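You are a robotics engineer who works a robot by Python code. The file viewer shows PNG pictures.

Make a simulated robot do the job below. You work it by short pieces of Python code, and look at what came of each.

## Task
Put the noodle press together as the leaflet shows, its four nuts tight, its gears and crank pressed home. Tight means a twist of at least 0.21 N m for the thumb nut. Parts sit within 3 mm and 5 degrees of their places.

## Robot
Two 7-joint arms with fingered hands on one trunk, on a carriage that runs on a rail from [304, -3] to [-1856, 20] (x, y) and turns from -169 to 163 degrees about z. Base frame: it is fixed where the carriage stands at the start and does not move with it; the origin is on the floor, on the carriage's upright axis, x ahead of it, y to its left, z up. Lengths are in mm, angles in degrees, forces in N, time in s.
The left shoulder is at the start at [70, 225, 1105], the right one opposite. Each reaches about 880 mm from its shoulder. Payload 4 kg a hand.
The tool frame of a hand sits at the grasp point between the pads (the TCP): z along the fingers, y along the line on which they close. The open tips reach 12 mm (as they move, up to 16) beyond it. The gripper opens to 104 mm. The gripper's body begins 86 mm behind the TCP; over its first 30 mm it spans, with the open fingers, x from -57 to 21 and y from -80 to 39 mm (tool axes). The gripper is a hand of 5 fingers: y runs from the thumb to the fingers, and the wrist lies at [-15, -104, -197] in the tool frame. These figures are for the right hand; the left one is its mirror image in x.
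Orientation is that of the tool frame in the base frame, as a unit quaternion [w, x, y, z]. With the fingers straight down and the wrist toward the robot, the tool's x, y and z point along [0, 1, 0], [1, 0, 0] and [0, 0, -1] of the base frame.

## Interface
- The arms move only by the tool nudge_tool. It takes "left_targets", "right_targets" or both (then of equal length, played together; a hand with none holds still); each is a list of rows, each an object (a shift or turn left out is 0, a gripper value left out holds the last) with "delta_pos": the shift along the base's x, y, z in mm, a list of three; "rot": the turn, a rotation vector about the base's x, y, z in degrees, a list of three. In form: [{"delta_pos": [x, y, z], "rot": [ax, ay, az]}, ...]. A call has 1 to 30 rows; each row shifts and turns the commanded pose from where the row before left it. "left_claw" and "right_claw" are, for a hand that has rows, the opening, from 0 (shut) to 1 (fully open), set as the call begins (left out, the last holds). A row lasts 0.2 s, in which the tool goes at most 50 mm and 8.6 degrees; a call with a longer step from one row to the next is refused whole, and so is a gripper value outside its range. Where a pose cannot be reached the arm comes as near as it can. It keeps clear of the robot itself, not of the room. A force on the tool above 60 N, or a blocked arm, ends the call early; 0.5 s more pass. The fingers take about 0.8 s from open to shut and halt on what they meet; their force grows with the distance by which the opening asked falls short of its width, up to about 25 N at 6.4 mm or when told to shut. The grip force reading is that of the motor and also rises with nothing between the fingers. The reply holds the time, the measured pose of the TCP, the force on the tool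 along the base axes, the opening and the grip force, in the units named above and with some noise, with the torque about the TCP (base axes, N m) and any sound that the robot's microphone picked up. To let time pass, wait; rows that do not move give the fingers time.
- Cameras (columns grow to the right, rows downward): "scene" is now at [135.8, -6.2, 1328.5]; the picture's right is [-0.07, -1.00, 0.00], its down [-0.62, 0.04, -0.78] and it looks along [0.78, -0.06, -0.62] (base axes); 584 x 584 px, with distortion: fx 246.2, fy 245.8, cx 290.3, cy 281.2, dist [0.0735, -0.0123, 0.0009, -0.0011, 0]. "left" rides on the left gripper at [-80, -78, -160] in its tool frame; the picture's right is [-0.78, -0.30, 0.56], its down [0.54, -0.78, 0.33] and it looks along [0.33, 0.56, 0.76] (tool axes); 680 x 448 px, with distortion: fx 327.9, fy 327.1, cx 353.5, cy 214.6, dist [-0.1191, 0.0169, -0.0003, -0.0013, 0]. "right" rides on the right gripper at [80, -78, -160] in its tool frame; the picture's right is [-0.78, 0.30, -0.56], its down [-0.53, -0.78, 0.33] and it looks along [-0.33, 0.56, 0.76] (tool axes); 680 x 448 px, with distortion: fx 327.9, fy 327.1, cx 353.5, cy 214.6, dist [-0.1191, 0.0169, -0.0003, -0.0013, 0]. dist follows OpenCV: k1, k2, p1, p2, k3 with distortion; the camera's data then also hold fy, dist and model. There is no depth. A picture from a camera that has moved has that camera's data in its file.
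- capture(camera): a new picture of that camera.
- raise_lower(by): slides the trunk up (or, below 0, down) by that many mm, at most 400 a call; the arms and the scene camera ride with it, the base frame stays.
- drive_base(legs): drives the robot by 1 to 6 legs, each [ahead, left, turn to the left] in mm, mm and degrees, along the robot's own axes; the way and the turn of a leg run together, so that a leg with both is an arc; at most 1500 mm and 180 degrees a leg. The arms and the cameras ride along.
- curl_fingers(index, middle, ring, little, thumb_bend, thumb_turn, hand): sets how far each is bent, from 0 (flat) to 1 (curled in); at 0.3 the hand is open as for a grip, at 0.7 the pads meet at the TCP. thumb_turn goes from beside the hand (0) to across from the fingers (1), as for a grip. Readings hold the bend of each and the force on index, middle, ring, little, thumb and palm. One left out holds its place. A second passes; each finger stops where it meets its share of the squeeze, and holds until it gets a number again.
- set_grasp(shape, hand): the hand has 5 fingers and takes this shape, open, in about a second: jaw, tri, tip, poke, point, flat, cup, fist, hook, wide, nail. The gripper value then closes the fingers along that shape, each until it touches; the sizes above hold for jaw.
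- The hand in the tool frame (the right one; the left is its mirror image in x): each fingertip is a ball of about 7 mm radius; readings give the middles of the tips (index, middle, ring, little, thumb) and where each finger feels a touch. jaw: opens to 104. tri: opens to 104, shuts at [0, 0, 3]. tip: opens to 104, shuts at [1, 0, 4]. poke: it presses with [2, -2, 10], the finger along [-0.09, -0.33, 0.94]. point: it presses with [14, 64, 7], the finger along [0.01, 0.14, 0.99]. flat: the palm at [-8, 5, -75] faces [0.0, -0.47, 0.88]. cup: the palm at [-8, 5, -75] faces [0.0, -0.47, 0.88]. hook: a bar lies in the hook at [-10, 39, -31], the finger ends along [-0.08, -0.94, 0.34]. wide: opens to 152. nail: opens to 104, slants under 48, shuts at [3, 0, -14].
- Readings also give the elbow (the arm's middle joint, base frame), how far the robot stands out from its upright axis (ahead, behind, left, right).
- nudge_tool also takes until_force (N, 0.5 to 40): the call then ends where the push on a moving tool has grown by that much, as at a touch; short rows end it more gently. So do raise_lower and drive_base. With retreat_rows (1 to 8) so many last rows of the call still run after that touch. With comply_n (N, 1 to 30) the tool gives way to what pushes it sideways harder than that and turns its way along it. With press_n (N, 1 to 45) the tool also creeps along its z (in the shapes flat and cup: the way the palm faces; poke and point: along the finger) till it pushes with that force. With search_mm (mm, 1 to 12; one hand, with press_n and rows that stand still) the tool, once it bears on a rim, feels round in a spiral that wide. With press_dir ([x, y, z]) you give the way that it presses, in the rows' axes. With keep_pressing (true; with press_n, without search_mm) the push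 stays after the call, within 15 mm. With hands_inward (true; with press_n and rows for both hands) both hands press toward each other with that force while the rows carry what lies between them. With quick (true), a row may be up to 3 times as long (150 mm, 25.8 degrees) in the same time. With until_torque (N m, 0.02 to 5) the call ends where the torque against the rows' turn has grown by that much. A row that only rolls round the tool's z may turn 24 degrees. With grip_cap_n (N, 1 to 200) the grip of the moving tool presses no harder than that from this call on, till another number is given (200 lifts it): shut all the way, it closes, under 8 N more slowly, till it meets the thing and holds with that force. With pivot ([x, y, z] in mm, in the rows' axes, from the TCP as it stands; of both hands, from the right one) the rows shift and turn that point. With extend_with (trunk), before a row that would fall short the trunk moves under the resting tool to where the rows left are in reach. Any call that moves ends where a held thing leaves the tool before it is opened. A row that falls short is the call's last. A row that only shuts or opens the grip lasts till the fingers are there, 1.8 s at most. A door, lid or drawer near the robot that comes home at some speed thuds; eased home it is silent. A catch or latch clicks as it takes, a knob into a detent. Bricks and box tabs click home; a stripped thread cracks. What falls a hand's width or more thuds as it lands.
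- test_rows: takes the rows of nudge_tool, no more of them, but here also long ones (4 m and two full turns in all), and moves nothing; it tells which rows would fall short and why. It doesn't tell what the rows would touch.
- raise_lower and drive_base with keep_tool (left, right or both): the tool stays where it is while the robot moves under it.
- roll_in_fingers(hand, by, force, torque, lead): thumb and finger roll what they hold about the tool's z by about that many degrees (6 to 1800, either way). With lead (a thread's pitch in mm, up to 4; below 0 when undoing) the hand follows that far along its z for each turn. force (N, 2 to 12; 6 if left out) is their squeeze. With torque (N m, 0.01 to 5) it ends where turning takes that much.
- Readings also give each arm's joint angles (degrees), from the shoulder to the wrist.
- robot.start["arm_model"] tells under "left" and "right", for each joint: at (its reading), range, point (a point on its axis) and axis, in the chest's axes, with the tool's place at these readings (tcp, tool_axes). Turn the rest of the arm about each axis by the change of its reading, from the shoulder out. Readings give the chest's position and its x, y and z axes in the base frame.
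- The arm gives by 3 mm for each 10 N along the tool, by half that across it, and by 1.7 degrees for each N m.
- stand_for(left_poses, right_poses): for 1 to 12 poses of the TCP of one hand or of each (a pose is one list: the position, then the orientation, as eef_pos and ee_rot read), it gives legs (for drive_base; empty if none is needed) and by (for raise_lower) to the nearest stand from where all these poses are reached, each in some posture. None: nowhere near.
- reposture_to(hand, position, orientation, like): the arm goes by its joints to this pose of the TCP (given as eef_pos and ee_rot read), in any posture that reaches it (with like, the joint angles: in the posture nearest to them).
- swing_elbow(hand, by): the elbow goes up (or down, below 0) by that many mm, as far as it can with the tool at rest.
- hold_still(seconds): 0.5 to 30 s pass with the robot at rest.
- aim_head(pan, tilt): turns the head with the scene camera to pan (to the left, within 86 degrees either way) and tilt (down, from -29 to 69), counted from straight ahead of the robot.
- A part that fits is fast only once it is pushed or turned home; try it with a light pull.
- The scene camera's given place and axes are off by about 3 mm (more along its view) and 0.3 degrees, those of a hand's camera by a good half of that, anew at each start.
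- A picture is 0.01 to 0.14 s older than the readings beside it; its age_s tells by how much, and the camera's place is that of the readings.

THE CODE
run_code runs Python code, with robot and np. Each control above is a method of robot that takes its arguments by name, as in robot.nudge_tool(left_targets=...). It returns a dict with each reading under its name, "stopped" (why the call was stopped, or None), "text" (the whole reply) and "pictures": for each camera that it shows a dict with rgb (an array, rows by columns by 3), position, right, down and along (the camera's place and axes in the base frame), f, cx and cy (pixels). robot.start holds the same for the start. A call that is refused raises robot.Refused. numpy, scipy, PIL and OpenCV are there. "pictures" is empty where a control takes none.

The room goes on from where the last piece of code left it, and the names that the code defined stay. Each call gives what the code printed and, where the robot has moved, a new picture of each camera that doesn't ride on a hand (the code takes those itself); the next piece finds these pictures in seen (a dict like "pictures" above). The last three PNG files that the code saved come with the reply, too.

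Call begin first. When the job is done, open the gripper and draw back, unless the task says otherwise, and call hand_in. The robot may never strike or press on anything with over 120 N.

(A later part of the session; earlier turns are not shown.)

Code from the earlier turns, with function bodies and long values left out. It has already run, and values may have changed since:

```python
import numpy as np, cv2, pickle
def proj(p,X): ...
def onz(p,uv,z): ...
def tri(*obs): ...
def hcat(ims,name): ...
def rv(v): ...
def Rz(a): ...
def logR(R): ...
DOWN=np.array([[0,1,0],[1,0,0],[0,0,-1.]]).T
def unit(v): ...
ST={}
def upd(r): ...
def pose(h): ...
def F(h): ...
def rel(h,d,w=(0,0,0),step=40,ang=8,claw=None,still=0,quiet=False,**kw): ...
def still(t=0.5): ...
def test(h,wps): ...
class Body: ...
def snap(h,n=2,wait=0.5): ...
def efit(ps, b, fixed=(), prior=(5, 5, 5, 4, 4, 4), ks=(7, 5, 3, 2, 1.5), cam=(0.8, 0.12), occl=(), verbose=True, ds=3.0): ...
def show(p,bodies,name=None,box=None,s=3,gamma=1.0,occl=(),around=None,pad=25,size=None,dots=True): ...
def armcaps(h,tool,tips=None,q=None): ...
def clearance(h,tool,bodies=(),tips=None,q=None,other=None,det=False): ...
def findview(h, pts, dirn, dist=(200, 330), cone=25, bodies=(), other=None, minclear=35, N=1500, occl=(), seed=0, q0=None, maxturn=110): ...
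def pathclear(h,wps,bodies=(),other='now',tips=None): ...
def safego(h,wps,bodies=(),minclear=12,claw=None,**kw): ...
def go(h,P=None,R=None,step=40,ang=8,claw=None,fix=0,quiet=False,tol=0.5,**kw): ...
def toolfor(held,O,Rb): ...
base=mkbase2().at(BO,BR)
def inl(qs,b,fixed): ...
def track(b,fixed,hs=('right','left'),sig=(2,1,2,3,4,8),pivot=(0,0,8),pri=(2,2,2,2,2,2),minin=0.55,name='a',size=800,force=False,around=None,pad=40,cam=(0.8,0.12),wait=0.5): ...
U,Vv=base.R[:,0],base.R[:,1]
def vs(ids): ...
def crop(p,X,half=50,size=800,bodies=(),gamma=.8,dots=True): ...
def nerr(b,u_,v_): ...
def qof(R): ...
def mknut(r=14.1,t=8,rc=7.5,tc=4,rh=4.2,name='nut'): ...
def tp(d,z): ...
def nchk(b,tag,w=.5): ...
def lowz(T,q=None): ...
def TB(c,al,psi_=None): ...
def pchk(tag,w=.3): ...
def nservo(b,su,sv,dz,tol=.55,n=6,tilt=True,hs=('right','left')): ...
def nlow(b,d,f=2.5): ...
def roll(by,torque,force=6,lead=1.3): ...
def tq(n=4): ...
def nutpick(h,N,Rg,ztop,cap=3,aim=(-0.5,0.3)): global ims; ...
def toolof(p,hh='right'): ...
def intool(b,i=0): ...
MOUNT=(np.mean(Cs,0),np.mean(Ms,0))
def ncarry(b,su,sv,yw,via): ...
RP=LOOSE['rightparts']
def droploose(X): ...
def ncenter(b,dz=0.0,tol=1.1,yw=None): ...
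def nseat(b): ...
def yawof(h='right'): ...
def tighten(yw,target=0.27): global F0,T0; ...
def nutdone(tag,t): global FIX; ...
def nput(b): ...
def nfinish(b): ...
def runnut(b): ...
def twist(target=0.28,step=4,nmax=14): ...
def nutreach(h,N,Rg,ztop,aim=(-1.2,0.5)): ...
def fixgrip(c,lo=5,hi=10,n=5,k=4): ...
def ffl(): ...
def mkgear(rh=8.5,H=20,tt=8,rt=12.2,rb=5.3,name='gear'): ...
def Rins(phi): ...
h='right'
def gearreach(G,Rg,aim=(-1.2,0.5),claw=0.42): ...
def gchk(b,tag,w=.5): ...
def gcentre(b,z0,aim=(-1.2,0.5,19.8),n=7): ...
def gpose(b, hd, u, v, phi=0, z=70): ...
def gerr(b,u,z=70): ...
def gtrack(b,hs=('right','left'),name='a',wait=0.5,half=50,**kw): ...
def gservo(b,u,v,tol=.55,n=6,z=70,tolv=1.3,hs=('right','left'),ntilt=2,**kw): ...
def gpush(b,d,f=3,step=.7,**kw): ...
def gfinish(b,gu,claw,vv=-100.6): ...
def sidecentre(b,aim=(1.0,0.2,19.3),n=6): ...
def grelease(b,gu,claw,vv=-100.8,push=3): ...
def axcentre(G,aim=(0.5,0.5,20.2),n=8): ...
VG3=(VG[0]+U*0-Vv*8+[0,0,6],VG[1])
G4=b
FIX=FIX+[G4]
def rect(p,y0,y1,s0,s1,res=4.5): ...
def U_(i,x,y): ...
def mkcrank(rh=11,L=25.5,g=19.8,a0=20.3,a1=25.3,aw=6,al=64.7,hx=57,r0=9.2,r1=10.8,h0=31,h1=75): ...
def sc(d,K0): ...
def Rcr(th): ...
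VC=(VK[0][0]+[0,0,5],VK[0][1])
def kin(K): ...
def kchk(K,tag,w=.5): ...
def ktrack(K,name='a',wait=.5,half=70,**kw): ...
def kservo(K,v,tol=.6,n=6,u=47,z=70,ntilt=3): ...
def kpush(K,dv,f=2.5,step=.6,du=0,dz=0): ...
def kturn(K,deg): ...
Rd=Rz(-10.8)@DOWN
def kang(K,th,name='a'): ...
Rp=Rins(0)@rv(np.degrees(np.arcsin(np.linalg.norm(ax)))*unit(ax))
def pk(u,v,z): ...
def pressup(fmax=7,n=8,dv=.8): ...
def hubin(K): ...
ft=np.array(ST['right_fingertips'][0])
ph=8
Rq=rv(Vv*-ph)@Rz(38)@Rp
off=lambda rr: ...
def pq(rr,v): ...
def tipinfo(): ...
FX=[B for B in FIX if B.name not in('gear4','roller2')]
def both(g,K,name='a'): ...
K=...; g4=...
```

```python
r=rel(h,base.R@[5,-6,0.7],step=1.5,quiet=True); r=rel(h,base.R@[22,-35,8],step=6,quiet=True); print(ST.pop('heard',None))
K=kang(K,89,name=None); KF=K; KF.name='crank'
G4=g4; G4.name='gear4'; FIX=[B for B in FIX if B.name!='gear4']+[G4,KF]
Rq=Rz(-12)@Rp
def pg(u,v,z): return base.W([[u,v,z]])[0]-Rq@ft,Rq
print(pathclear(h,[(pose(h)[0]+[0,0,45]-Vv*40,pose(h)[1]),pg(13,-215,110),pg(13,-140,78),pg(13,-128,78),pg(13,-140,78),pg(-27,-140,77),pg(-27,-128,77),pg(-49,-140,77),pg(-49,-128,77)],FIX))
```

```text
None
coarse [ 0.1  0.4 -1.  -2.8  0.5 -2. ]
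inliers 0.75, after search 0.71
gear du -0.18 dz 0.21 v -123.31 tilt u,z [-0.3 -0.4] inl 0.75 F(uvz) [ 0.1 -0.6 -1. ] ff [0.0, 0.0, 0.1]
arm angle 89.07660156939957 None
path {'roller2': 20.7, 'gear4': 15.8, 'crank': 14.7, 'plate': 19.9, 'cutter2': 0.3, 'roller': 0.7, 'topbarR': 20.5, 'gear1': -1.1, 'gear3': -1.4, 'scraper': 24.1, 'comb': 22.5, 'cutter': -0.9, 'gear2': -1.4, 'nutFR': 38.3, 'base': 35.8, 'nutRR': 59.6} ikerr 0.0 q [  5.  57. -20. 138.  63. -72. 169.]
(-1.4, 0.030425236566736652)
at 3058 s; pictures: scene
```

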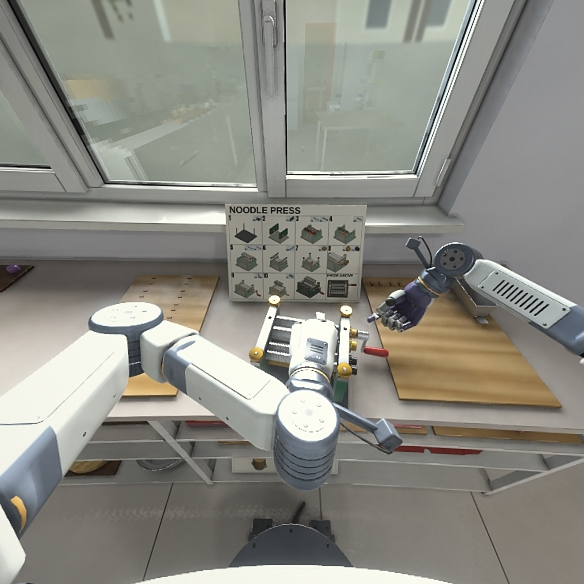

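```python
Rq=Rz(-4)@Rp
r=safego(h,[(pose(h)[0]+[0,0,45]-Vv*40,pose(h)[1]),pg(13,-215,110),pg(13,-140,78.5)],FIX,minclear=6,until_force=4)
def touchgear(u,z):
    r=go(h,*pg(u,-135,z),step=4,fix=1,until_force=3,quiet=True); ST.pop('heard',None)
    r=rel(h,Vv*11,step=.6,until_force=3,quiet=True); he=ST.get('heard'); print(u,'stopped',bool(r['stopped']),'heard',he); tipinfo(); print(ST[h+'_touch'][0])
    pp=snap('left',1,0)
    r=rel(h,-Vv*13,step=3,quiet=True); print(ST.pop('heard',None)); return pp
pp=[touchgear(13,78.5)]
Rq=Rz(10)@Rp
r=safego(h,[pg(-27,-142,77)],FIX,minclear=6,until_force=4); pp.append(touchgear(-27,77))
r=safego(h,[pg(-49,-142,77)],FIX,minclear=6,until_force=4); pp.append(touchgear(-49,77))
r=rel(h,-Vv*60+[0,0,20],step=12,quiet=True)
hcat([crop(q,base.W([[u,-120,74]])[0],45,600,[],gamma=1) for q,u in zip(pp,(13,-27,-49))],'a')
```

```text
path {'roller2': 20.9, 'gear4': 21.6, 'crank': 14.8, 'plate': 32.1, 'cutter2': 34.0, 'roller': 12.5, 'topbarR': 32.5, 'gear1': 10.7, 'gear3': 29.9, 'scraper': 35.4, 'comb': 47.4, 'cutter': 41.8, 'gear2': 40.3} ikerr 0.0 q [ 49.  71. -65. 123.  84. -53. 155.]
r P[727.9, -160.1, 837.9] F[-0.5, -0.5, 0.0] T[-0.02, -0.02, -0.05] gap 0.2 ff[0.4, 0.0, 0.0, 0.0, 0.0]
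   STOP=stopped in row 18 (right hand) by asked force :: 
13 stopped True heard None
tip [  13.7 -125.8   75.9] r 33.8 F [ 0.4 -0.5  0.4] ff 0.2 None
[1.0, -0.1, 8.2]
None
path {'plate': 32.8, 'scraper': 38.8, 'comb': 36.4, 'cutter': 20.3, 'cutter2': 14.6, 'roller': 19.4, 'roller2': 41.3, 'topbarR': 35.2, 'gear1': 14.3, 'gear2': 18.7, 'gear3': 13.3, 'gear4': 39.8, 'crank': 34.2, 'nutFR': 60.0} ikerr 0.0 q [ 47.  72. -64. 124.  93. -57. 138.]
r P[691.4, -154.3, 836.1] F[0.4, -0.3, -0.2] T[-0.02, -0.02, -0.01] gap 0.2 ff[1.0, 0.0, 0.1, 0.0, 0.0]
   STOP=stopped in row 18 (right hand) by asked force :: 
-27 stopped True heard None
tip [ -25.7 -127.3   77. ] r 73.0 F [ 0.5 -1.4 -0.4] ff 1.1 None
[4.0, 2.4, 11.0]
None
path {'base': 47.8, 'plate': 33.4, 'scraper': 56.0, 'comb': 36.3, 'cutter': 13.5, 'cutter2': 15.1, 'roller': 43.5, 'topbarR': 34.8, 'nutFR': 47.4, 'gear1': 36.1, 'gear2': 13.2, 'gear3': 12.9} ikerr 0.0 q [ 45.  75. -64. 128.  91. -55. 140.]
r P[670.0, -150.1, 837.0] F[0.5, 0.0, 0.0] T[0.02, 0.0, 0.0] gap 0.2 ff[0.6, 0.1, 0.0, 0.0, 0.1]
   STOP=stopped in row 16 (right hand) by asked force :: 
-49 stopped True heard None
tip [ -49.2 -127.9   77.9] r 96.5 F [ 0.2 -0.8 -0.4] ff 1.4 None
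[4.4, 2.2, 11.1]
None
at 3095 s; pictures: scene, a.png
```

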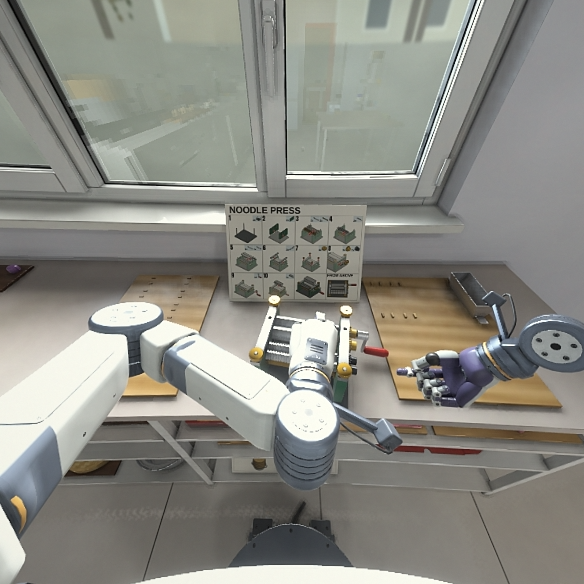

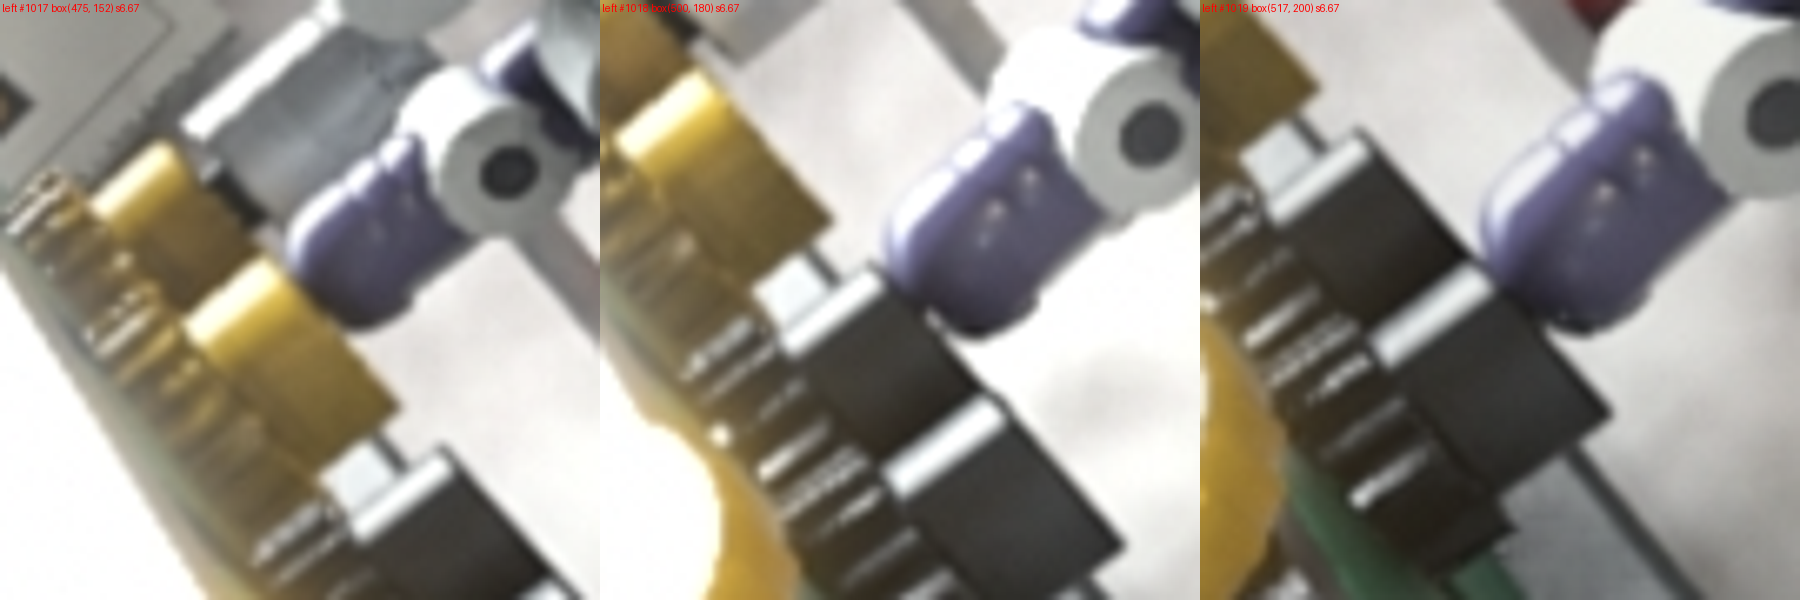

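```python
RP.boxes=[]
r=rel(h,[0,-40,50],quiet=True)
upd(robot.set_grasp(shape='tri',hand=h))
hp=np.array([[857,-543,755],[1058,-547,755],[884,-514,805],[1031,-574,805.]])
HV=[]
for seed,(dn,ds,pt) in enumerate([((-.35,.8,.45),(220,280),hp),((-.75,.5,.33),(150,210),hp[[0,2]]),((-.3,.1,.95),(210,260),hp)]):
    o=findview(h,pt,unit(np.array(dn)),dist=ds,cone=12,bodies=FIX,other=None,minclear=25,N=1200,seed=seed,maxturn=150)
    HV.append(o)
Rh=Rz(-91)@DOWN
print(pathclear(h,[(np.array([780,-420,880.]),Rz(-30)@DOWN),(np.array([958,-544,880.]),Rh),(np.array([958,-544,795.]),Rh)],FIX))
```

```text
view [ 969. -546.  877.] rot [-58.   0.   5.] cam [ 878. -375.  896.] q [  84.   52. -101.   72.   23.  -61.   23.] {'room': 56.2, 'hopper': 48.8}
view [ 891. -588.  827.] rot [-43. -31.   6.] cam [ 751. -453.  836.] q [ 43.  76. -68.  89. -25. -33.  72.] {'room': 49.2, 'hopper': 26.8}
view [ 947. -641.  845.] rot [-15.   0.  -6.] cam [ 880. -514.  977.] q [ 76.  56. -78.  43.  74. -45.  -7.] {}
path {'hopper': 10.0, 'room': 40.2} ikerr 0.0 q [ 73.  30. -63.  24.  30. -81.  89.]
(10.0, 0.013086529596674354)
at 3097 s; pictures: scene
```

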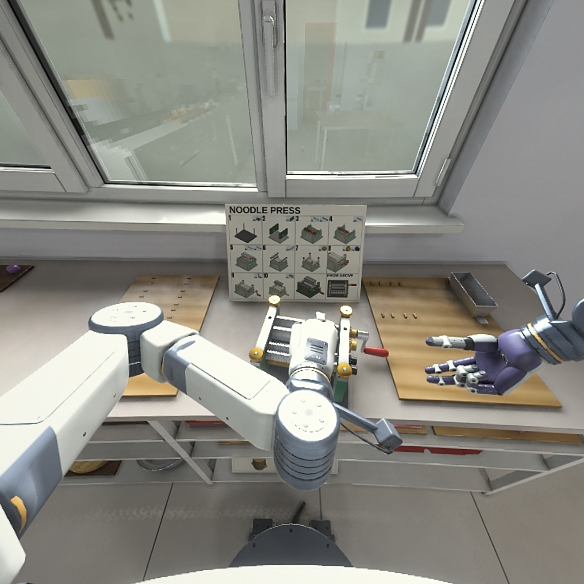

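```python
HP=[]
r=safego(h,[(np.array([760,-420,890.]),Rz(-10)@DOWN)],FIX,minclear=20,claw=0.6)
for o in (HV[1],HV[0],HV[2]):
    r=safego(h,[(pose(h)[0]*[1,1,0]+[0,0,max(pose(h)[0][2],885)],pose(h)[1]),(o[0]*[1,1,0]+[0,0,max(o[0][2],885)],o[1]),(o[0]+[0,0,4],o[1])],FIX,minclear=18); HP.append(snap(h,3))
hcat([show(q,[],box=(0,0,680,448),s=1.45) for q in HP[:2]],'a'); hcat([show(HP[2],[],box=(0,0,680,448),s=1.45),crop(HP[0],np.array([870,-543,762.]),50,650,[],gamma=.7)],'b')
```

```text
path {} ikerr 0.0 q [ 51.  87. -55. 119.  59. -61.  49.]
path {'hopper': 22.7} ikerr 0.0 q [ 33.  75. -55.  89. -23. -32.  66.]
path {'hopper': 35.6} ikerr 0.0 q [ 66.  51. -70.  73.  13. -66.   9.]
path {'hopper': 54.3} ikerr 0.0 q [ 66.  54. -51.  44.  58. -53. -11.]
at 3111 s; pictures: scene, a.png, b.png
```

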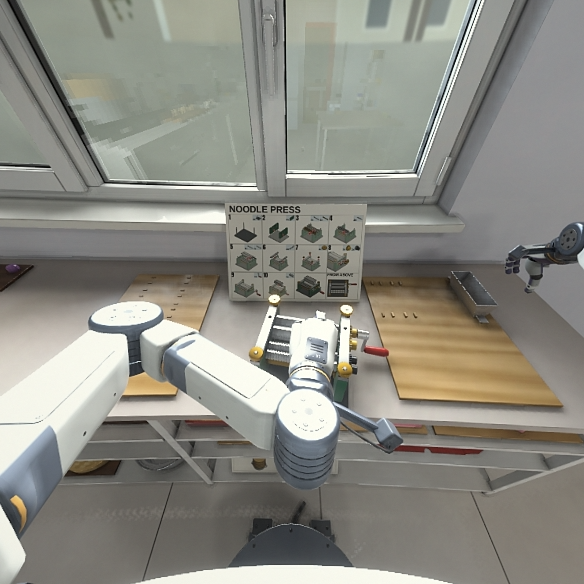

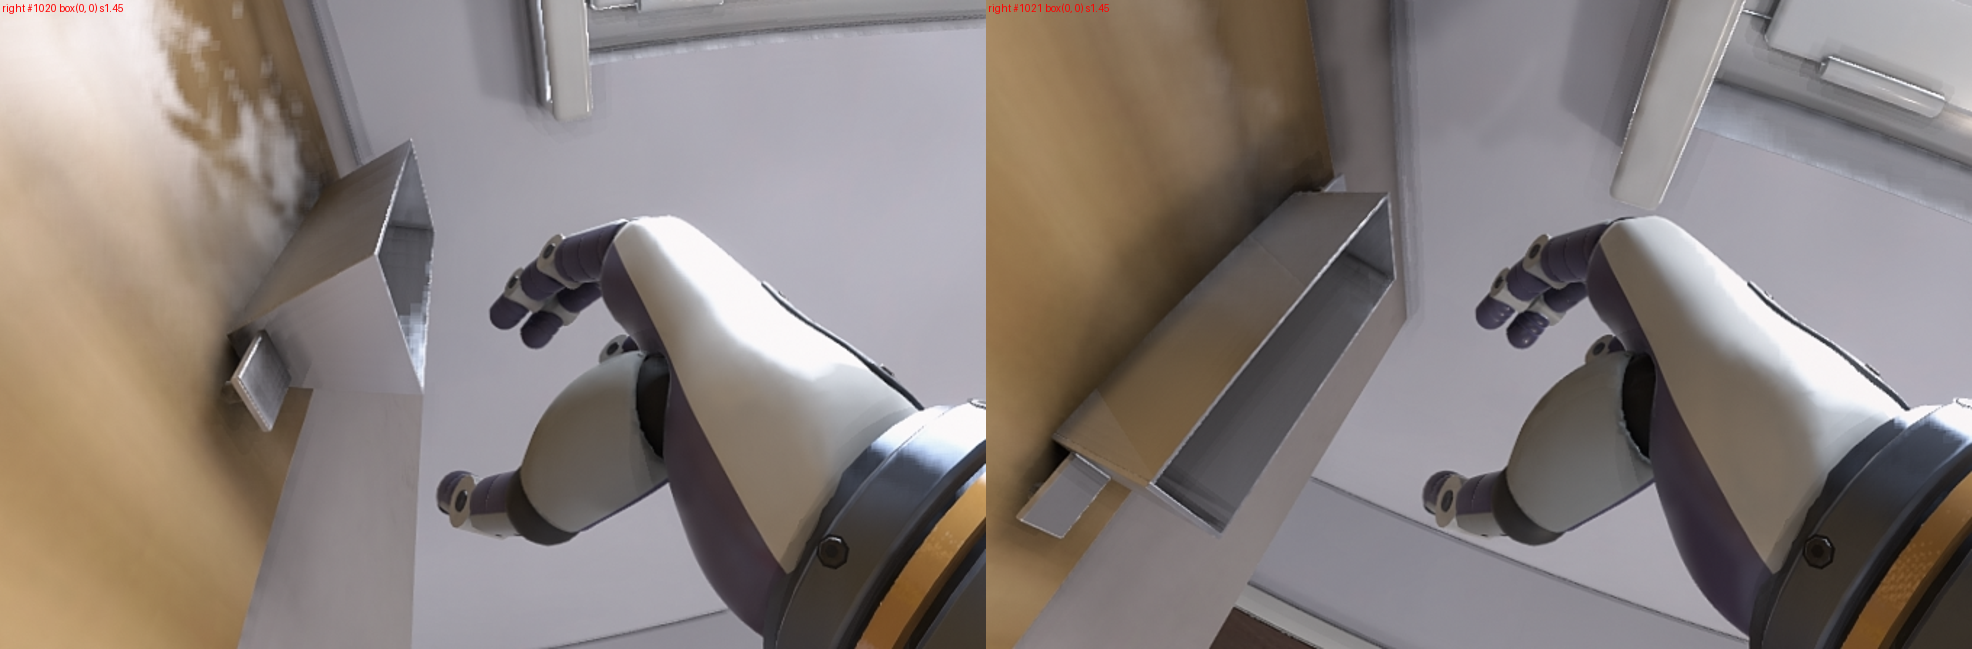

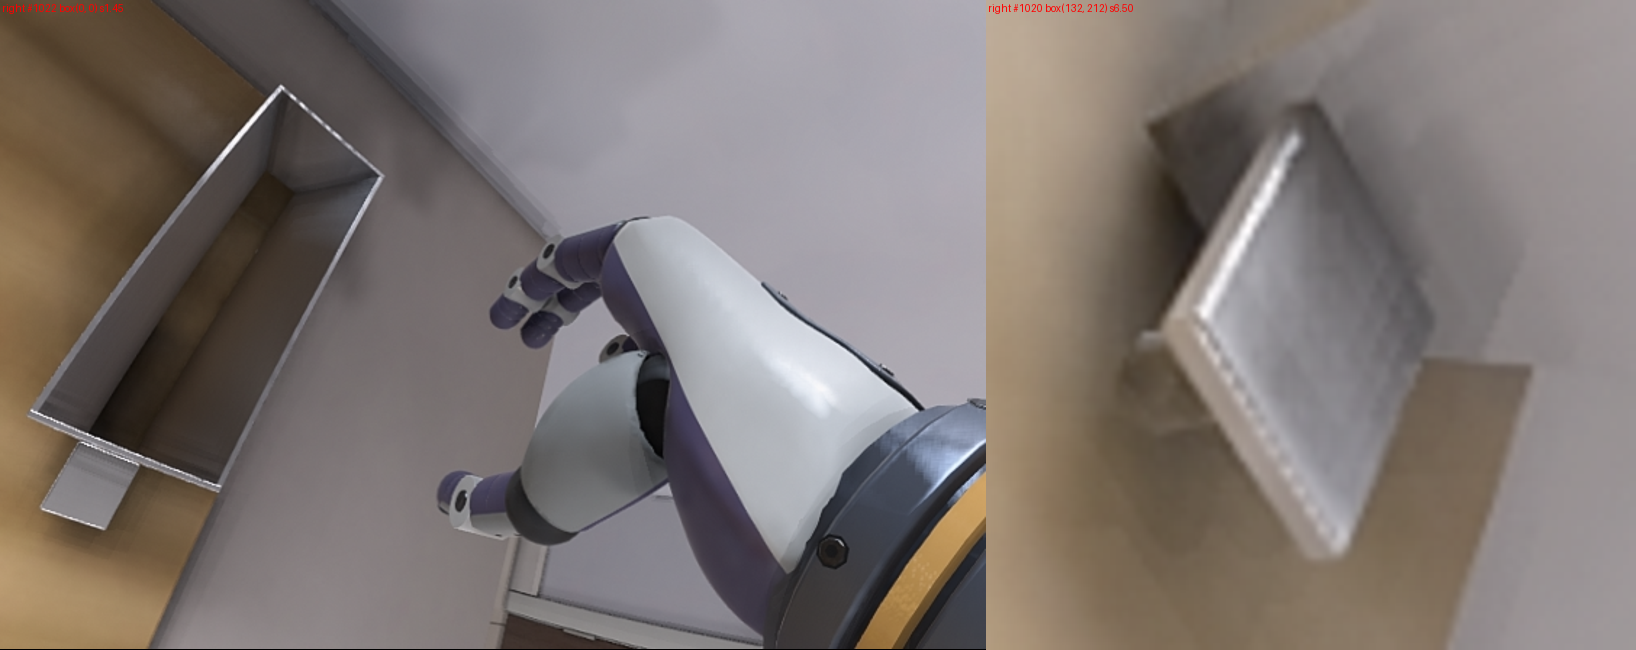

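```python
a_=lambda x,y:(x/1.45,y/1.45); b_=lambda x,y:((x-986)/1.45,y/1.45); c_=lambda x,y:(132+(x-986)/6.5,212+y/6.5)
T=lambda *a: (lambda r:(np.round(r[0],1),np.round(r[1],1)))(tri(*a))
print('rim near-left',T((HP[0],a_(376,254)),(HP[1],b_(1146,487)),(HP[2],a_(28,415))))
print('rim near-right',T((HP[0],a_(423,394)),(HP[1],b_(1224,536)),(HP[2],a_(220,492))))
print('rim far-left',T((HP[0],a_(412,139)),(HP[1],b_(1387,192)),(HP[2],a_(281,85))))
print('rim far-right',T((HP[0],a_(435,231)),(HP[1],b_(1396,280)),(HP[2],a_(384,176))))
print('tab top near-left',T((HP[0],c_(1190,320)),(HP[1],b_(1020,519)),(HP[2],a_(41,509))))
print('tab top near-right',T((HP[0],c_(1345,548)),(HP[1],b_(1060,539)),(HP[2],a_(105,530))))
print('bottom near-left',T((HP[0],c_(1145,127)),(HP[1],b_(1053,437))))
print('tab root top left',T((HP[0],c_(1315,103)),(HP[1],b_(1077,455))))
print('pin bottom on 749.5',onz(HP[0],c_(1150,385),750.5), 'tab lower corner', onz(HP[0],c_(1164,325),759))
```

```text
rim near-left (array([ 884.8, -514.6,  805.4]), array([0.8, 0.2, 1. ]))
rim near-right (array([ 884.4, -572.9,  805.3]), array([1.2, 2.2, 1.8]))
rim far-left (array([1033. , -517.6,  805.2]), array([0.9, 1.4, 0.8]))
rim far-right (array([1031.2, -575.3,  805.9]), array([0.4, 0.5, 1.1]))
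tab top near-left (array([ 859.3, -532.3,  762.3]), array([0.7, 0.7, 0.6]))
tab top near-right (array([ 858.7, -553.5,  763. ]), array([0.3, 0.6, 0.7]))
bottom near-left (array([ 884.7, -533.6,  748.7]), array([0.9, 0.9]))
tab root top left (array([ 883.7, -533.5,  762.4]), array([0.3, 0.3]))
pin bottom on 749.5 [ 867.11 -543.34  750.5 ] tab lower corner [ 860.84 -533.68  759.  ]
at 3111 s; pictures: none, as the robot has not moved
```

```python
def mkhop(L=73.9,W=29,H=46,wb=10.8,zb=-10.5,tl=99.5,tw=11,tt=3,px=90,pr=3.2,pl=9):
    B=Body('hopper')
    for sx in (1,-1):
        B.seg([sx*L,-W,H],[sx*L,W,H]); B.seg([-L,sx*W,H],[L,sx*W,H]); B.seg([-L,sx*wb,zb],[L,sx*wb,zb])
        for sy in (1,-1): B.seg([sx*L,sy*W,H],[sx*L,sy*wb,zb])
        lo,hi=sorted([sx*L,sx*tl]); B.box([lo,-tw,0],[hi,tw,tt]); B.cyl(2,[sx*px,0,0],pr,-pl,0)
    for i in range(6):
        z0=zb+1+(H-2-zb-1)*i/6; z1=zb+1+(H-2-zb-1)*(i+1)/6; w=wb+(W-wb)*(z0-zb)/(H-zb)-.7
        B.box([-L+.7,-w,z0],[L-.7,w,z1],edges=False)
    B.dims=dict(L=L,W=W,H=H,wb=wb,zb=zb,tl=tl,tw=tw,tt=tt,px=px,pr=pr,pl=pl); return B
HM=mkhop(); Hp=HM.at([958.2,-545.1,759.5],Rz(-1.05))
Hp,qs=efit(HP,Hp,[],prior=(2,2,2,1,1,1),cam=(.6,.12),ks=(4,3,2,1.5)); print(Hp.O,logR(Hp.R),inl(qs,Hp,[]))
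hcat([show(q,[Hp],size=640,gamma=.75) for q in qs],'a')
```

```text
efit d [-0.34  0.49 -0.31  1.07  0.13  0.11] sd [0.44 0.44 0.43 0.16 0.12 0.11] inl 569/884 fixed 0/0 cam [[0.0, -0.0, -0.1, 0.0, -0.0, 0.0], [0.1, -0.4, -0.5, -0.0, 0.0, 0.0], [0.5, 0.3, 0.6, -0.0, 0.0, -0.0]]
[ 957.87 -544.6   759.19] [ 1.07  0.12 -0.94] 0.7341628959276018
at 3111 s; pictures: a.png
```

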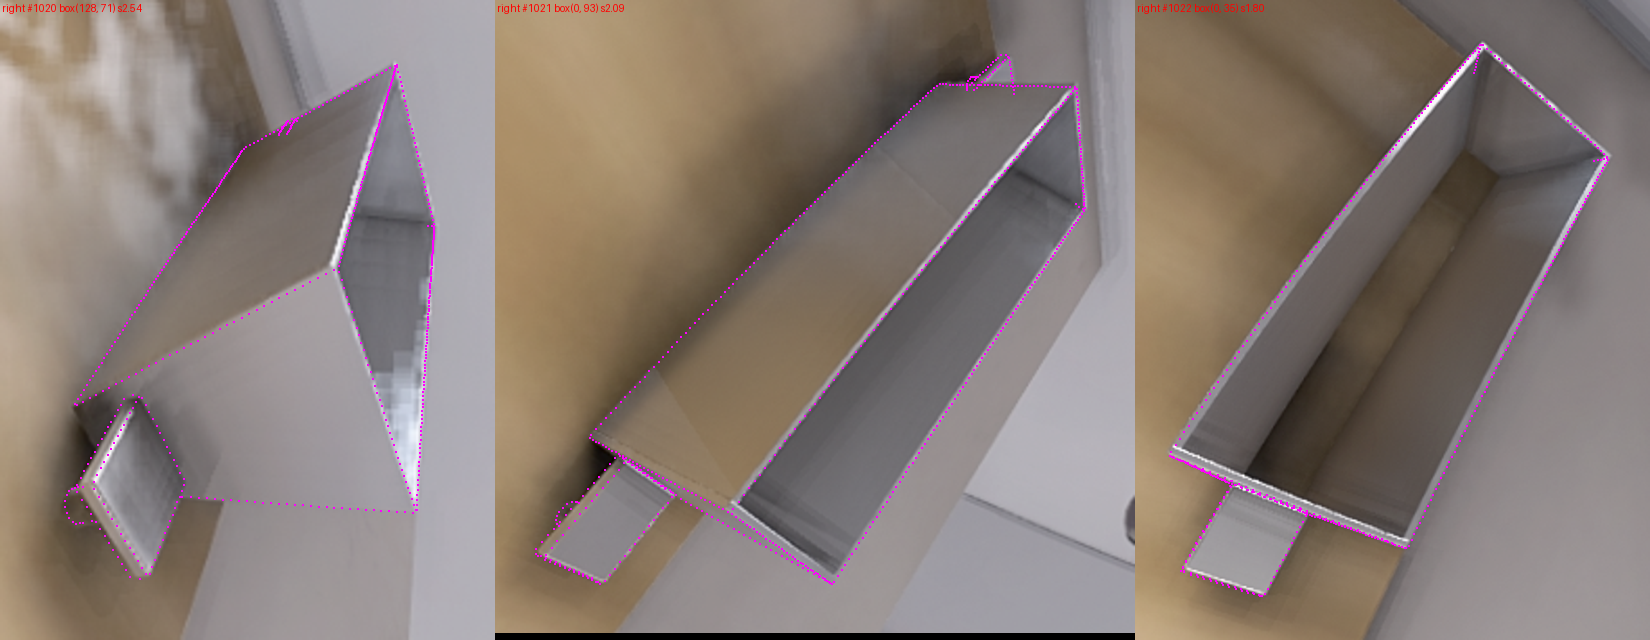

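```python
Hp0=Hp.at(Hp.O,Rz(-0.95))
Rh=Rz(-90.95)@DOWN; Ph=Hp0.W([[0,0,36]])[0]
hdH=(Rh.T@(Hp0.O-Ph),Rh.T@Hp0.R)
RH=np.array([Vv,-U,[0,0,1.]]).T
print(np.linalg.det(RH),toolfor(hdH,base.W([[30,0,104.6]])[0],RH))
Hfin=HM.at(base.W([[30,0,104.6]])[0],RH)
capsH=[armcaps(h,toolfor(hdH,base.W([[30,0,z]])[0],RH)) for z in (104.6,150)]
VH=[]
kp=base.W([[30,90,105],[30,90,125],[10,0,140],[30,-90,110]])
for seed,(dn,ds) in enumerate([((-.7,.62,.3),(230,300)),((-.55,.78,.25),(230,300)),((-.85,.42,.3),(250,320))]):
    o=findview('left',kp,base.R@unit(np.array(dn)),dist=ds,cone=10,bodies=FIX+[Hfin],other=None,minclear=35,N=1200,seed=seed,maxturn=150)
    if o is not None:
        print('   other',[clearance('left',o,FIX,other=c,det=True).get('other') for c in capsH],'cam',np.round(base.L([o[0]+o[1]@[-80,-78,-160]])[0])); 
        pathclear('left',[(VC[0]+[0,0,35],VC[1]),(np.array([650,150,940.]),VC[1]),(o[0]*[1,1,0]+[0,0,930],o[1]),o],FIX)
    VH.append(o)
```

```text
1.0000000000000002 (array([772.22, -36.85, 899.2 ]), array([[ 0.19,  0.98,  0.  ],
       [ 0.98, -0.19,  0.  ],
       [ 0.  ,  0.  , -1.  ]]))
view [809. 132. 867.] rot [-20. -30. -31.] cam [647. 167. 965.] q [ 67.  65. -91. 121.  -4. -19.  90.] {'hopper': 51.3, 'base': 59.1, 'plate': 54.9, 'topbar': 50.8, 'nutRL': 48.7}
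   other [None, None] cam [-133.  178.  208.]
path {'base': 45.1, 'cutter': 57.5, 'topbarR': 56.8, 'nutFR': 46.5, 'topbar': 50.8, 'nutFL': 41.6, 'nutRL': 48.7, 'plate': 54.9} ikerr 97.6 q [  9.   1.   8. 121.  47. -72. -26.]
view [817. 120. 838.] rot [-31. -30. -34.] cam [664. 187. 933.] q [ 48.  61. -73. 110.  -3.  -3.  87.] {'hopper': 44.0, 'base': 46.9, 'plate': 38.1, 'scraper': 48.3, 'roller': 56.8, 'roller2': 42.2, 'topbar': 38.6, 'nutRL': 37.2}
   other [None, None] cam [-120.  201.  177.]
path {'base': 45.1, 'cutter': 57.5, 'topbarR': 56.8, 'nutFR': 46.5, 'topbar': 38.6, 'nutFL': 41.6, 'nutRL': 37.0, 'plate': 38.1, 'roller': 56.8, 'scraper': 48.3, 'roller2': 42.2} ikerr 97.6 q [  9.  -2.  13. 110.  59. -73. -34.]
view [744. 128. 853.] rot [-20. -32. -19.] cam [580. 139. 952.] q [ 61.  68. -96. 135. -23. -41. 108.] {'hopper': 45.0, 'base': 59.9, 'plate': 39.4, 'scraper': 56.2, 'comb': 51.8, 'cutter': 48.2, 'cutter2': 48.8, 'roller': 48.9, 'topbar': 37.0, 'nutFL': 54.0}
   other [None, None] cam [-194.  137.  196.]
path {'base': 45.1, 'cutter': 48.2, 'topbarR': 56.8, 'nutFR': 46.5, 'topbar': 37.0, 'nutFL': 41.6, 'plate': 39.4, 'cutter2': 48.8, 'scraper': 56.2, 'comb': 51.8, 'roller': 48.9} ikerr 97.6 q [ -7.  -6.   8. 135.  37. -66. -21.]
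at 3111 s; pictures: none, as the robot has not moved
```

```python
o=VH[0]
wl=[(VC[0]+[0,0,25],VC[1]),(VG3[0]+[0,0,25],VG3[1]),(np.array([770,70,945.]),VG3[1]),(o[0]+[0,15,60],o[1]),o]
c=pathclear('left',wl,FIX); t=test('left',wl); print((t['text'] if isinstance(t,dict) else t)[:200])
if c[1]<1 and c[0]>25:
    r=safego('left',wl,FIX,minclear=25); print(ST['left_joint angles'],ST.pop('heard',None))
    pl=snap('left'); hcat([show(pl,FIX+[Hfin],box=(0,0,680,448),s=1.45),crop(pl,base.W([[30,90,110]])[0],60,650,FIX)],'a')
```

```text
path {'base': 53.3, 'cutter': 52.7, 'topbarR': 54.0, 'nutFR': 44.3, 'plate': 54.9, 'topbar': 50.8, 'nutRL': 48.7} ikerr 0.0 q [ 15. -20.  24. 121.  38. -88. -43.]
every row is in reach
left fingertips at the last pose, as now bent (base frame): [[823.0, 114.0, 880.0], [833.0, 128.0, 877.0], [796.0, 179.0, 904.0], [800.0, 193.0, 907.0], [791.0, 141.0, 850.0]]
path {'base': 53.3, 'cutter': 52.7, 'topbarR': 54.0, 'nutFR': 44.3, 'plate': 54.9, 'topbar': 50.8, 'nutRL': 48.7} ikerr 0.0 q [ 15. -20.  24. 121.  38. -88. -43.]
[38.1, 60.9, -56.9, 119.8, 26.3, -21.6, 49.5] None
at 3118 s; pictures: scene, a.png
```

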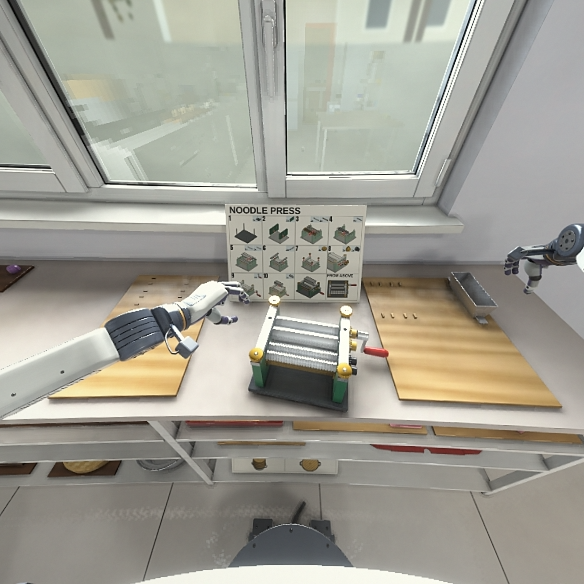

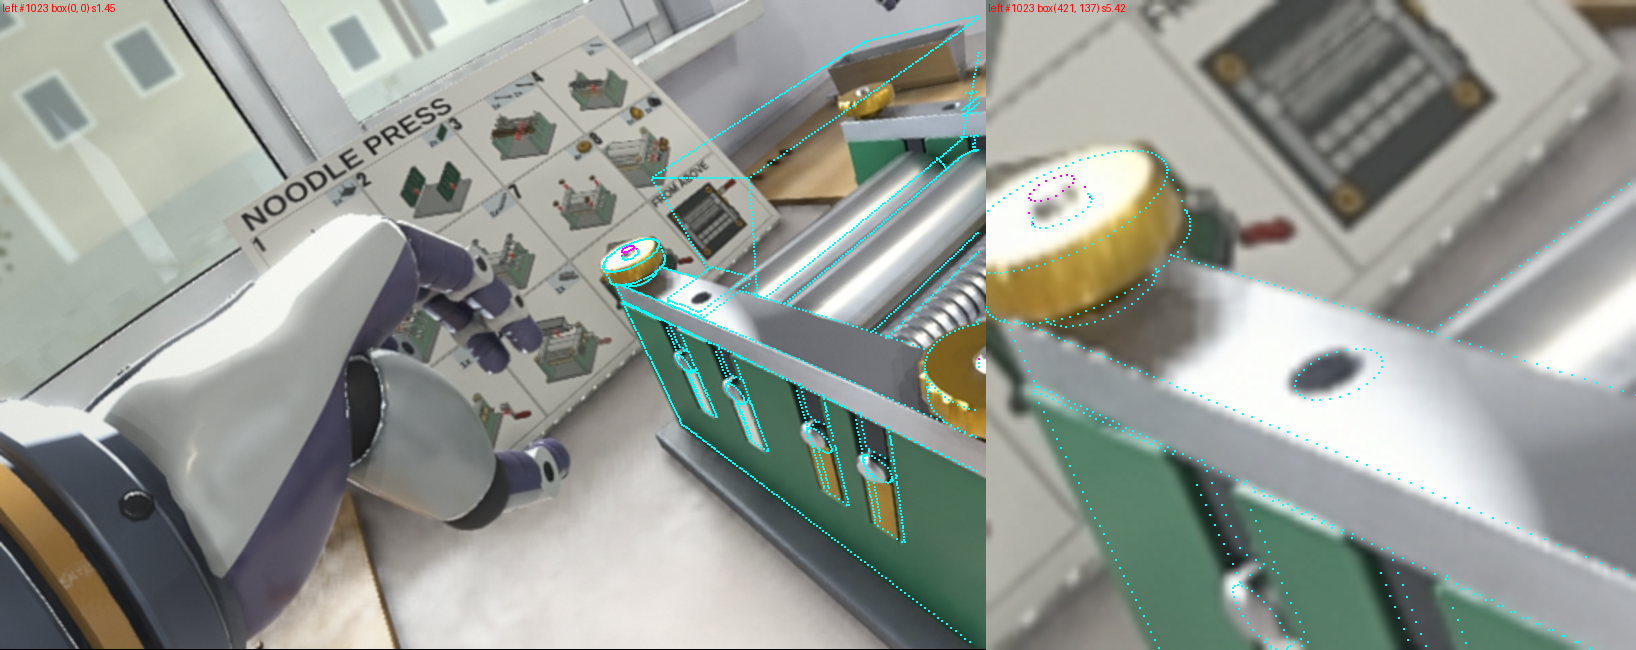

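```python
r=safego(h,[(np.array([900,-520,900.]),Rz(-15)@DOWN),(base.W([[60,-200,175]])[0],Rd),(base.W([[45,-150,160]])[0],Rd)],FIX,minclear=20); pa=snap(h,3)
r=safego(h,[(base.W([[45,10,160]])[0],Rd)],FIX,minclear=20); pb=snap(h,3); pl=snap('left',3,0)
FY=[B for B in FIX if B.name!='nutRR']; NRR=[B for B in FIX if B.name=='nutRR'][0]
_,qs=efit([pa,pb,pl],NRR,FY,prior=(.01,)*6,verbose=False)
HQ=qs
hcat([crop(qs[0],base.W([[30,-89.8,104.6]])[0],20,600,FIX),crop(qs[1],base.W([[30,89.8,104.6]])[0],20,600,FIX),crop(qs[2],base.W([[30,89.8,104.6]])[0],20,600,FIX)],'a')
for q,v in zip(qs,(-89.8,89.8,89.8)): print(proj(q,base.W([[30,v,104.6]])))
```

```text
path {'hopper': 50.6, 'base': 50.5, 'topbarR': 56.9, 'nutRR': 44.3} ikerr 0.0 q [  61.   48.  -56.  130.   43. -104.   74.]
path {'base': 25.5, 'plate': 53.3, 'topbarR': 40.9, 'nutRR': 27.9, 'gear1': 59.1, 'nutRL': 59.3} ikerr 0.0 q [  68.   19.  -66.  113.   36. -112.   82.]
[[215.18 262.24]]
[[180.14 246.31]]
[[480.88 203.96]]
at 3125 s; pictures: scene, a.png
```

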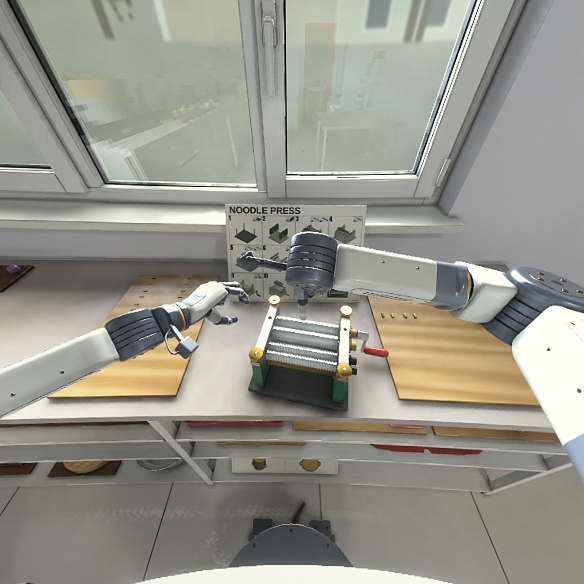

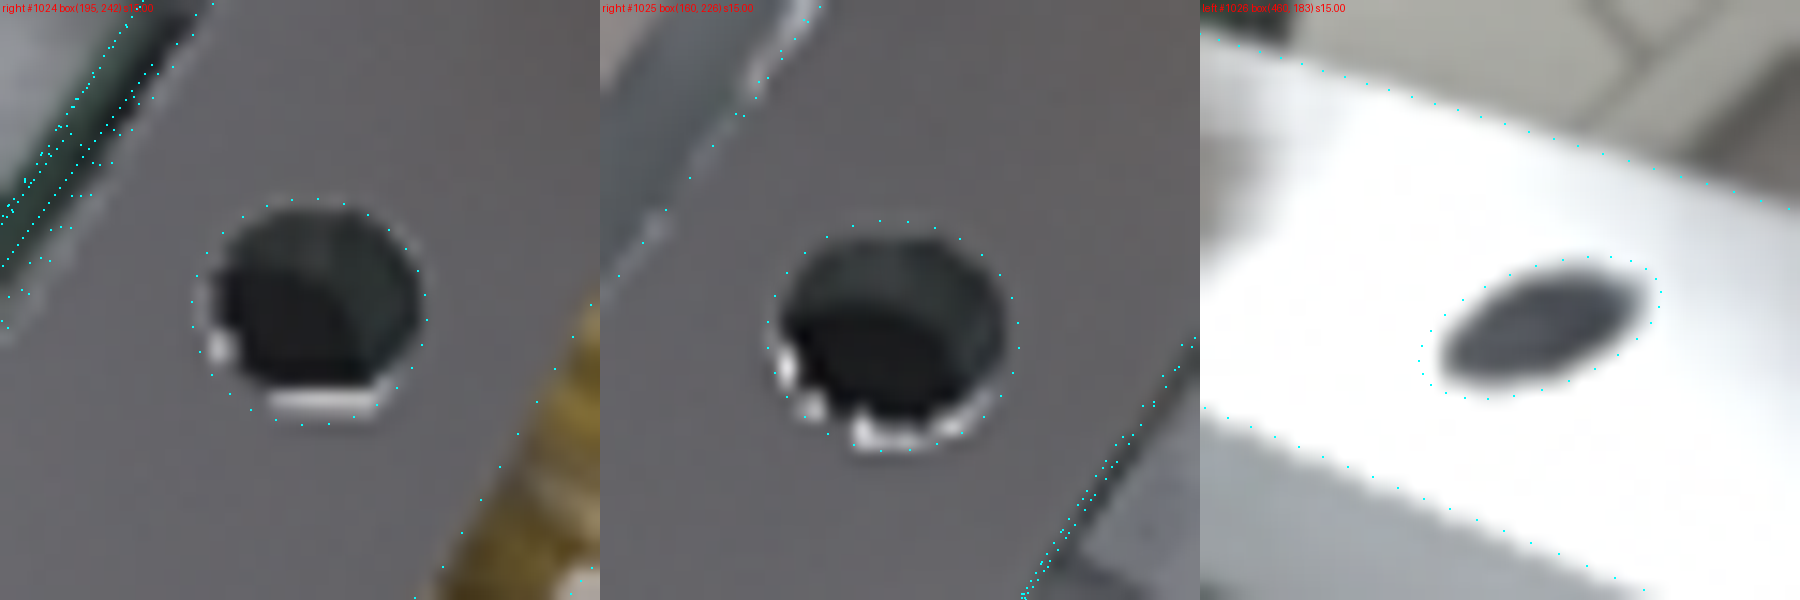

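```python
zt=base.O[2]+104.6
hr_=base.L([onz(HQ[0],(195+313/15-.5,242+310/15-.5),zt)])[0]; hl1=base.L([onz(HQ[1],(160+293/15-.5,226+338/15-.5),zt)])[0]; hl2=base.L([onz(HQ[2],(460+342/15-.5,183+328/15-.5),zt)])[0]
print(hr_,hl1,hl2,ST['right_joint angles'])
wps=[(base.W([[45,-200,170]])[0],Rd),(np.array([880,-450,890.]),Rz(-50)@DOWN),(Ph+[0,0,60],Rh),(Ph,Rh)]
t=test(h,wps); print((t['text'] if isinstance(t,dict) else t)[:300]); pathclear(h,wps,FIX)
```

```text
[ 30.1  -89.87 104.6 ] [ 28.74  89.77 104.6 ] [ 28.76  89.74 104.6 ] [78.1, 23.2, -77.6, 113.1, 44.9, -104.3, 90.2]
every row is in reach
right fingertips at the last pose, as now bent (base frame): [[964.0, -580.0, 791.0], [946.0, -581.0, 791.0], [931.0, -535.0, 850.0], [920.0, -533.0, 857.0], [956.0, -503.0, 792.0]]
path {'nutRR': 32.5, 'base': 31.2, 'topbarR': 45.5, 'plate': 57.9, 'hopper': -0.6, 'room': 40.6} ikerr 0.0 q [ 75.  31. -73.  25.  39. -80.  91.]
at 3125 s; pictures: scene
```

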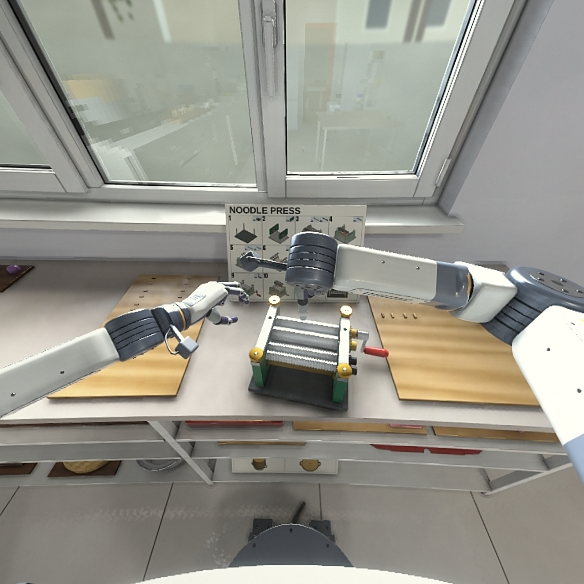

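```python
HOLES=np.array([[28.75,89.75,104.6],[30.1,-89.87,104.6]])
r=safego(h,wps[:3],FIX,minclear=20,claw=0.78)
go(h,Ph+[0,0,28],Rh,step=8,until_force=4,quiet=True)
kwp=dict(pri=(1.5,1.5,1,.7,.5,.7),pivot=(0,0,30),sig=(2,2,1,1,1,1),minin=.5)
def hin(H):
    p=H.qs[0]; A=np.array([p['right'],p['down'],p['along']]); return MOUNT[0]+MOUNT[1]@(A@(H.W([[0,0,46]])[0]-np.array(p['position'])))
H=track(Hp0,[],hs=(h,),name=None,**kwp); print(H.O,H.score,hin(H),np.round(logR(pose(h)[1].T@H.R@hdH[1].T),1),ST['right_fingertips'])
hcat([show(H.qs[0],[H],box=(0,0,680,448),s=2)],'a')
```

```text
path {'nutRR': 32.5, 'base': 31.2, 'topbarR': 45.5, 'plate': 57.9, 'hopper': 36.3} ikerr 0.0 q [ 79.  35. -73.  33.  39. -88.  90.]
[ 958.87 -544.61  757.88] 0.8432432432432433 [ 1.51  1.26 19.23] [ 0.1 -0.1  0.6] [[8.6, 47.2, 3.8], [-9.3, 47.2, 4.1], [-25.6, -6.9, -55.5], [-35.1, -7.8, -61.6], [0.2, -48.3, 2.8]]
at 3132 s; pictures: scene, a.png
```

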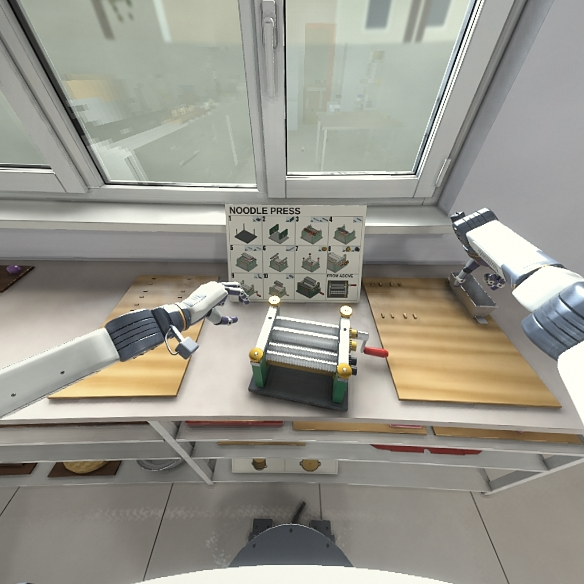

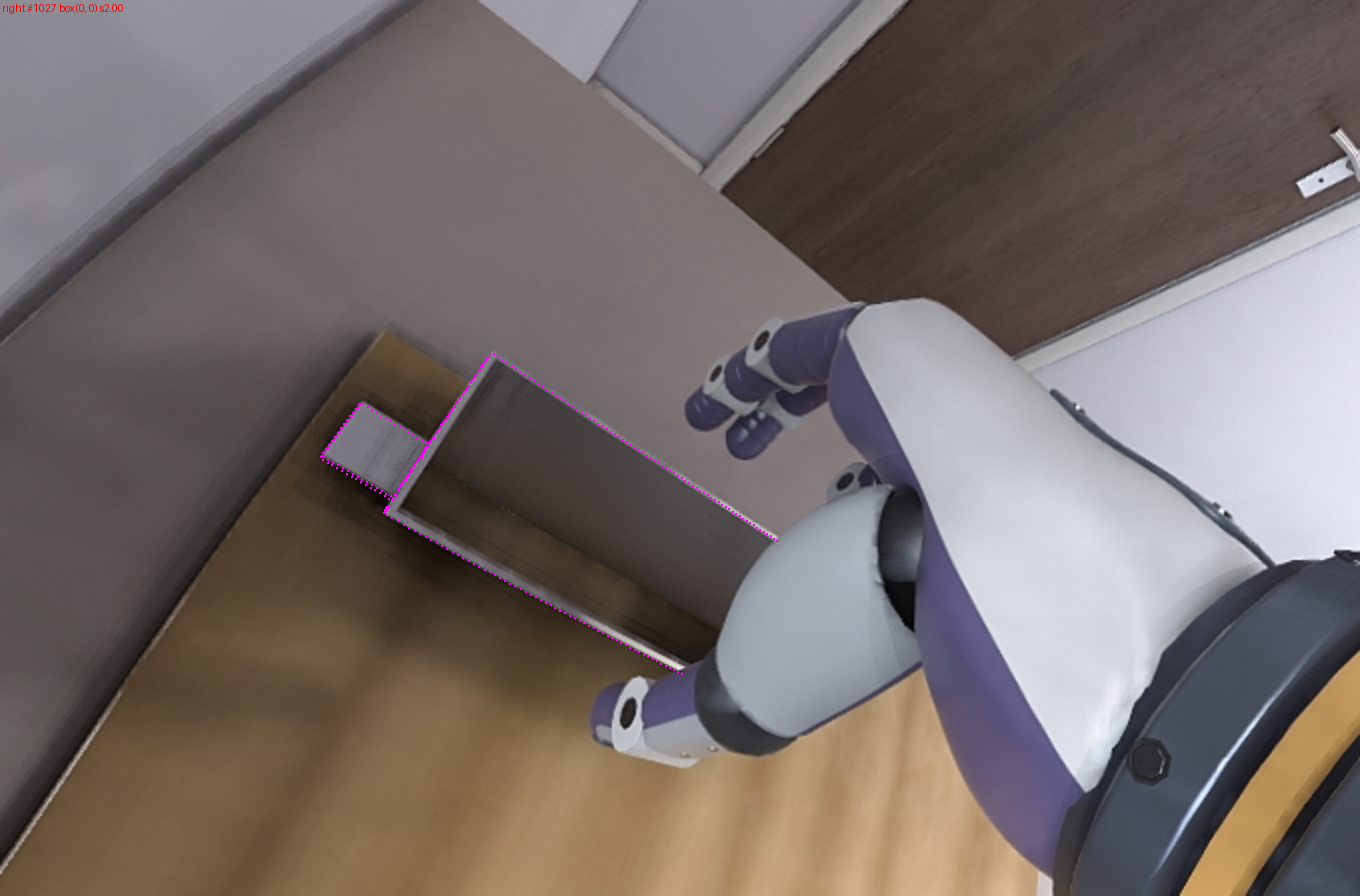

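```python
aim=np.array([0,0,-9.])
for i in range(5):
    e=hin(H)-aim; print(np.round(e,1),'%.2f'%H.score,np.round(F(h),1))
    if abs(e[0])<2 and abs(e[1])<1.0 and abs(e[2])<1.3: break
    dd=e*[.6,.6,.8] if e[2]<10 else np.array([e[0]*.8,e[1]*.8,e[2]-4])
    r=rel(h,pose(h)[1]@dd,step=3 if e[2]>10 else 1.2,quiet=True,until_force=3)
    H=track(H.at(H.O,Hp0.R),[],hs=(h,),name=None,**kwp)
    if r['stopped']: print(hin(H)); break
print(pose(h)[0],H.O)
hcat([show(H.qs[0],[H],box=(100,100,520,400),s=3)],'a')
```

```text
[ 1.5  1.3 28.2] 0.84 [ 0.8 -0.4 -0.2]
[ 0.7 -0.8  5.5] 0.91 [ 0.7 -0.1  0.1]
[-2.   0.   0.9] 0.87 [ 0.2  0.1 -0.7]
[ 0.9 -0.6  0.8] 0.89 [ 0.  -0.2  0.5]
[ 959.1 -546.1  792.6] [ 958.14 -544.04  755.24]
at 3138 s; pictures: scene, a.png
```

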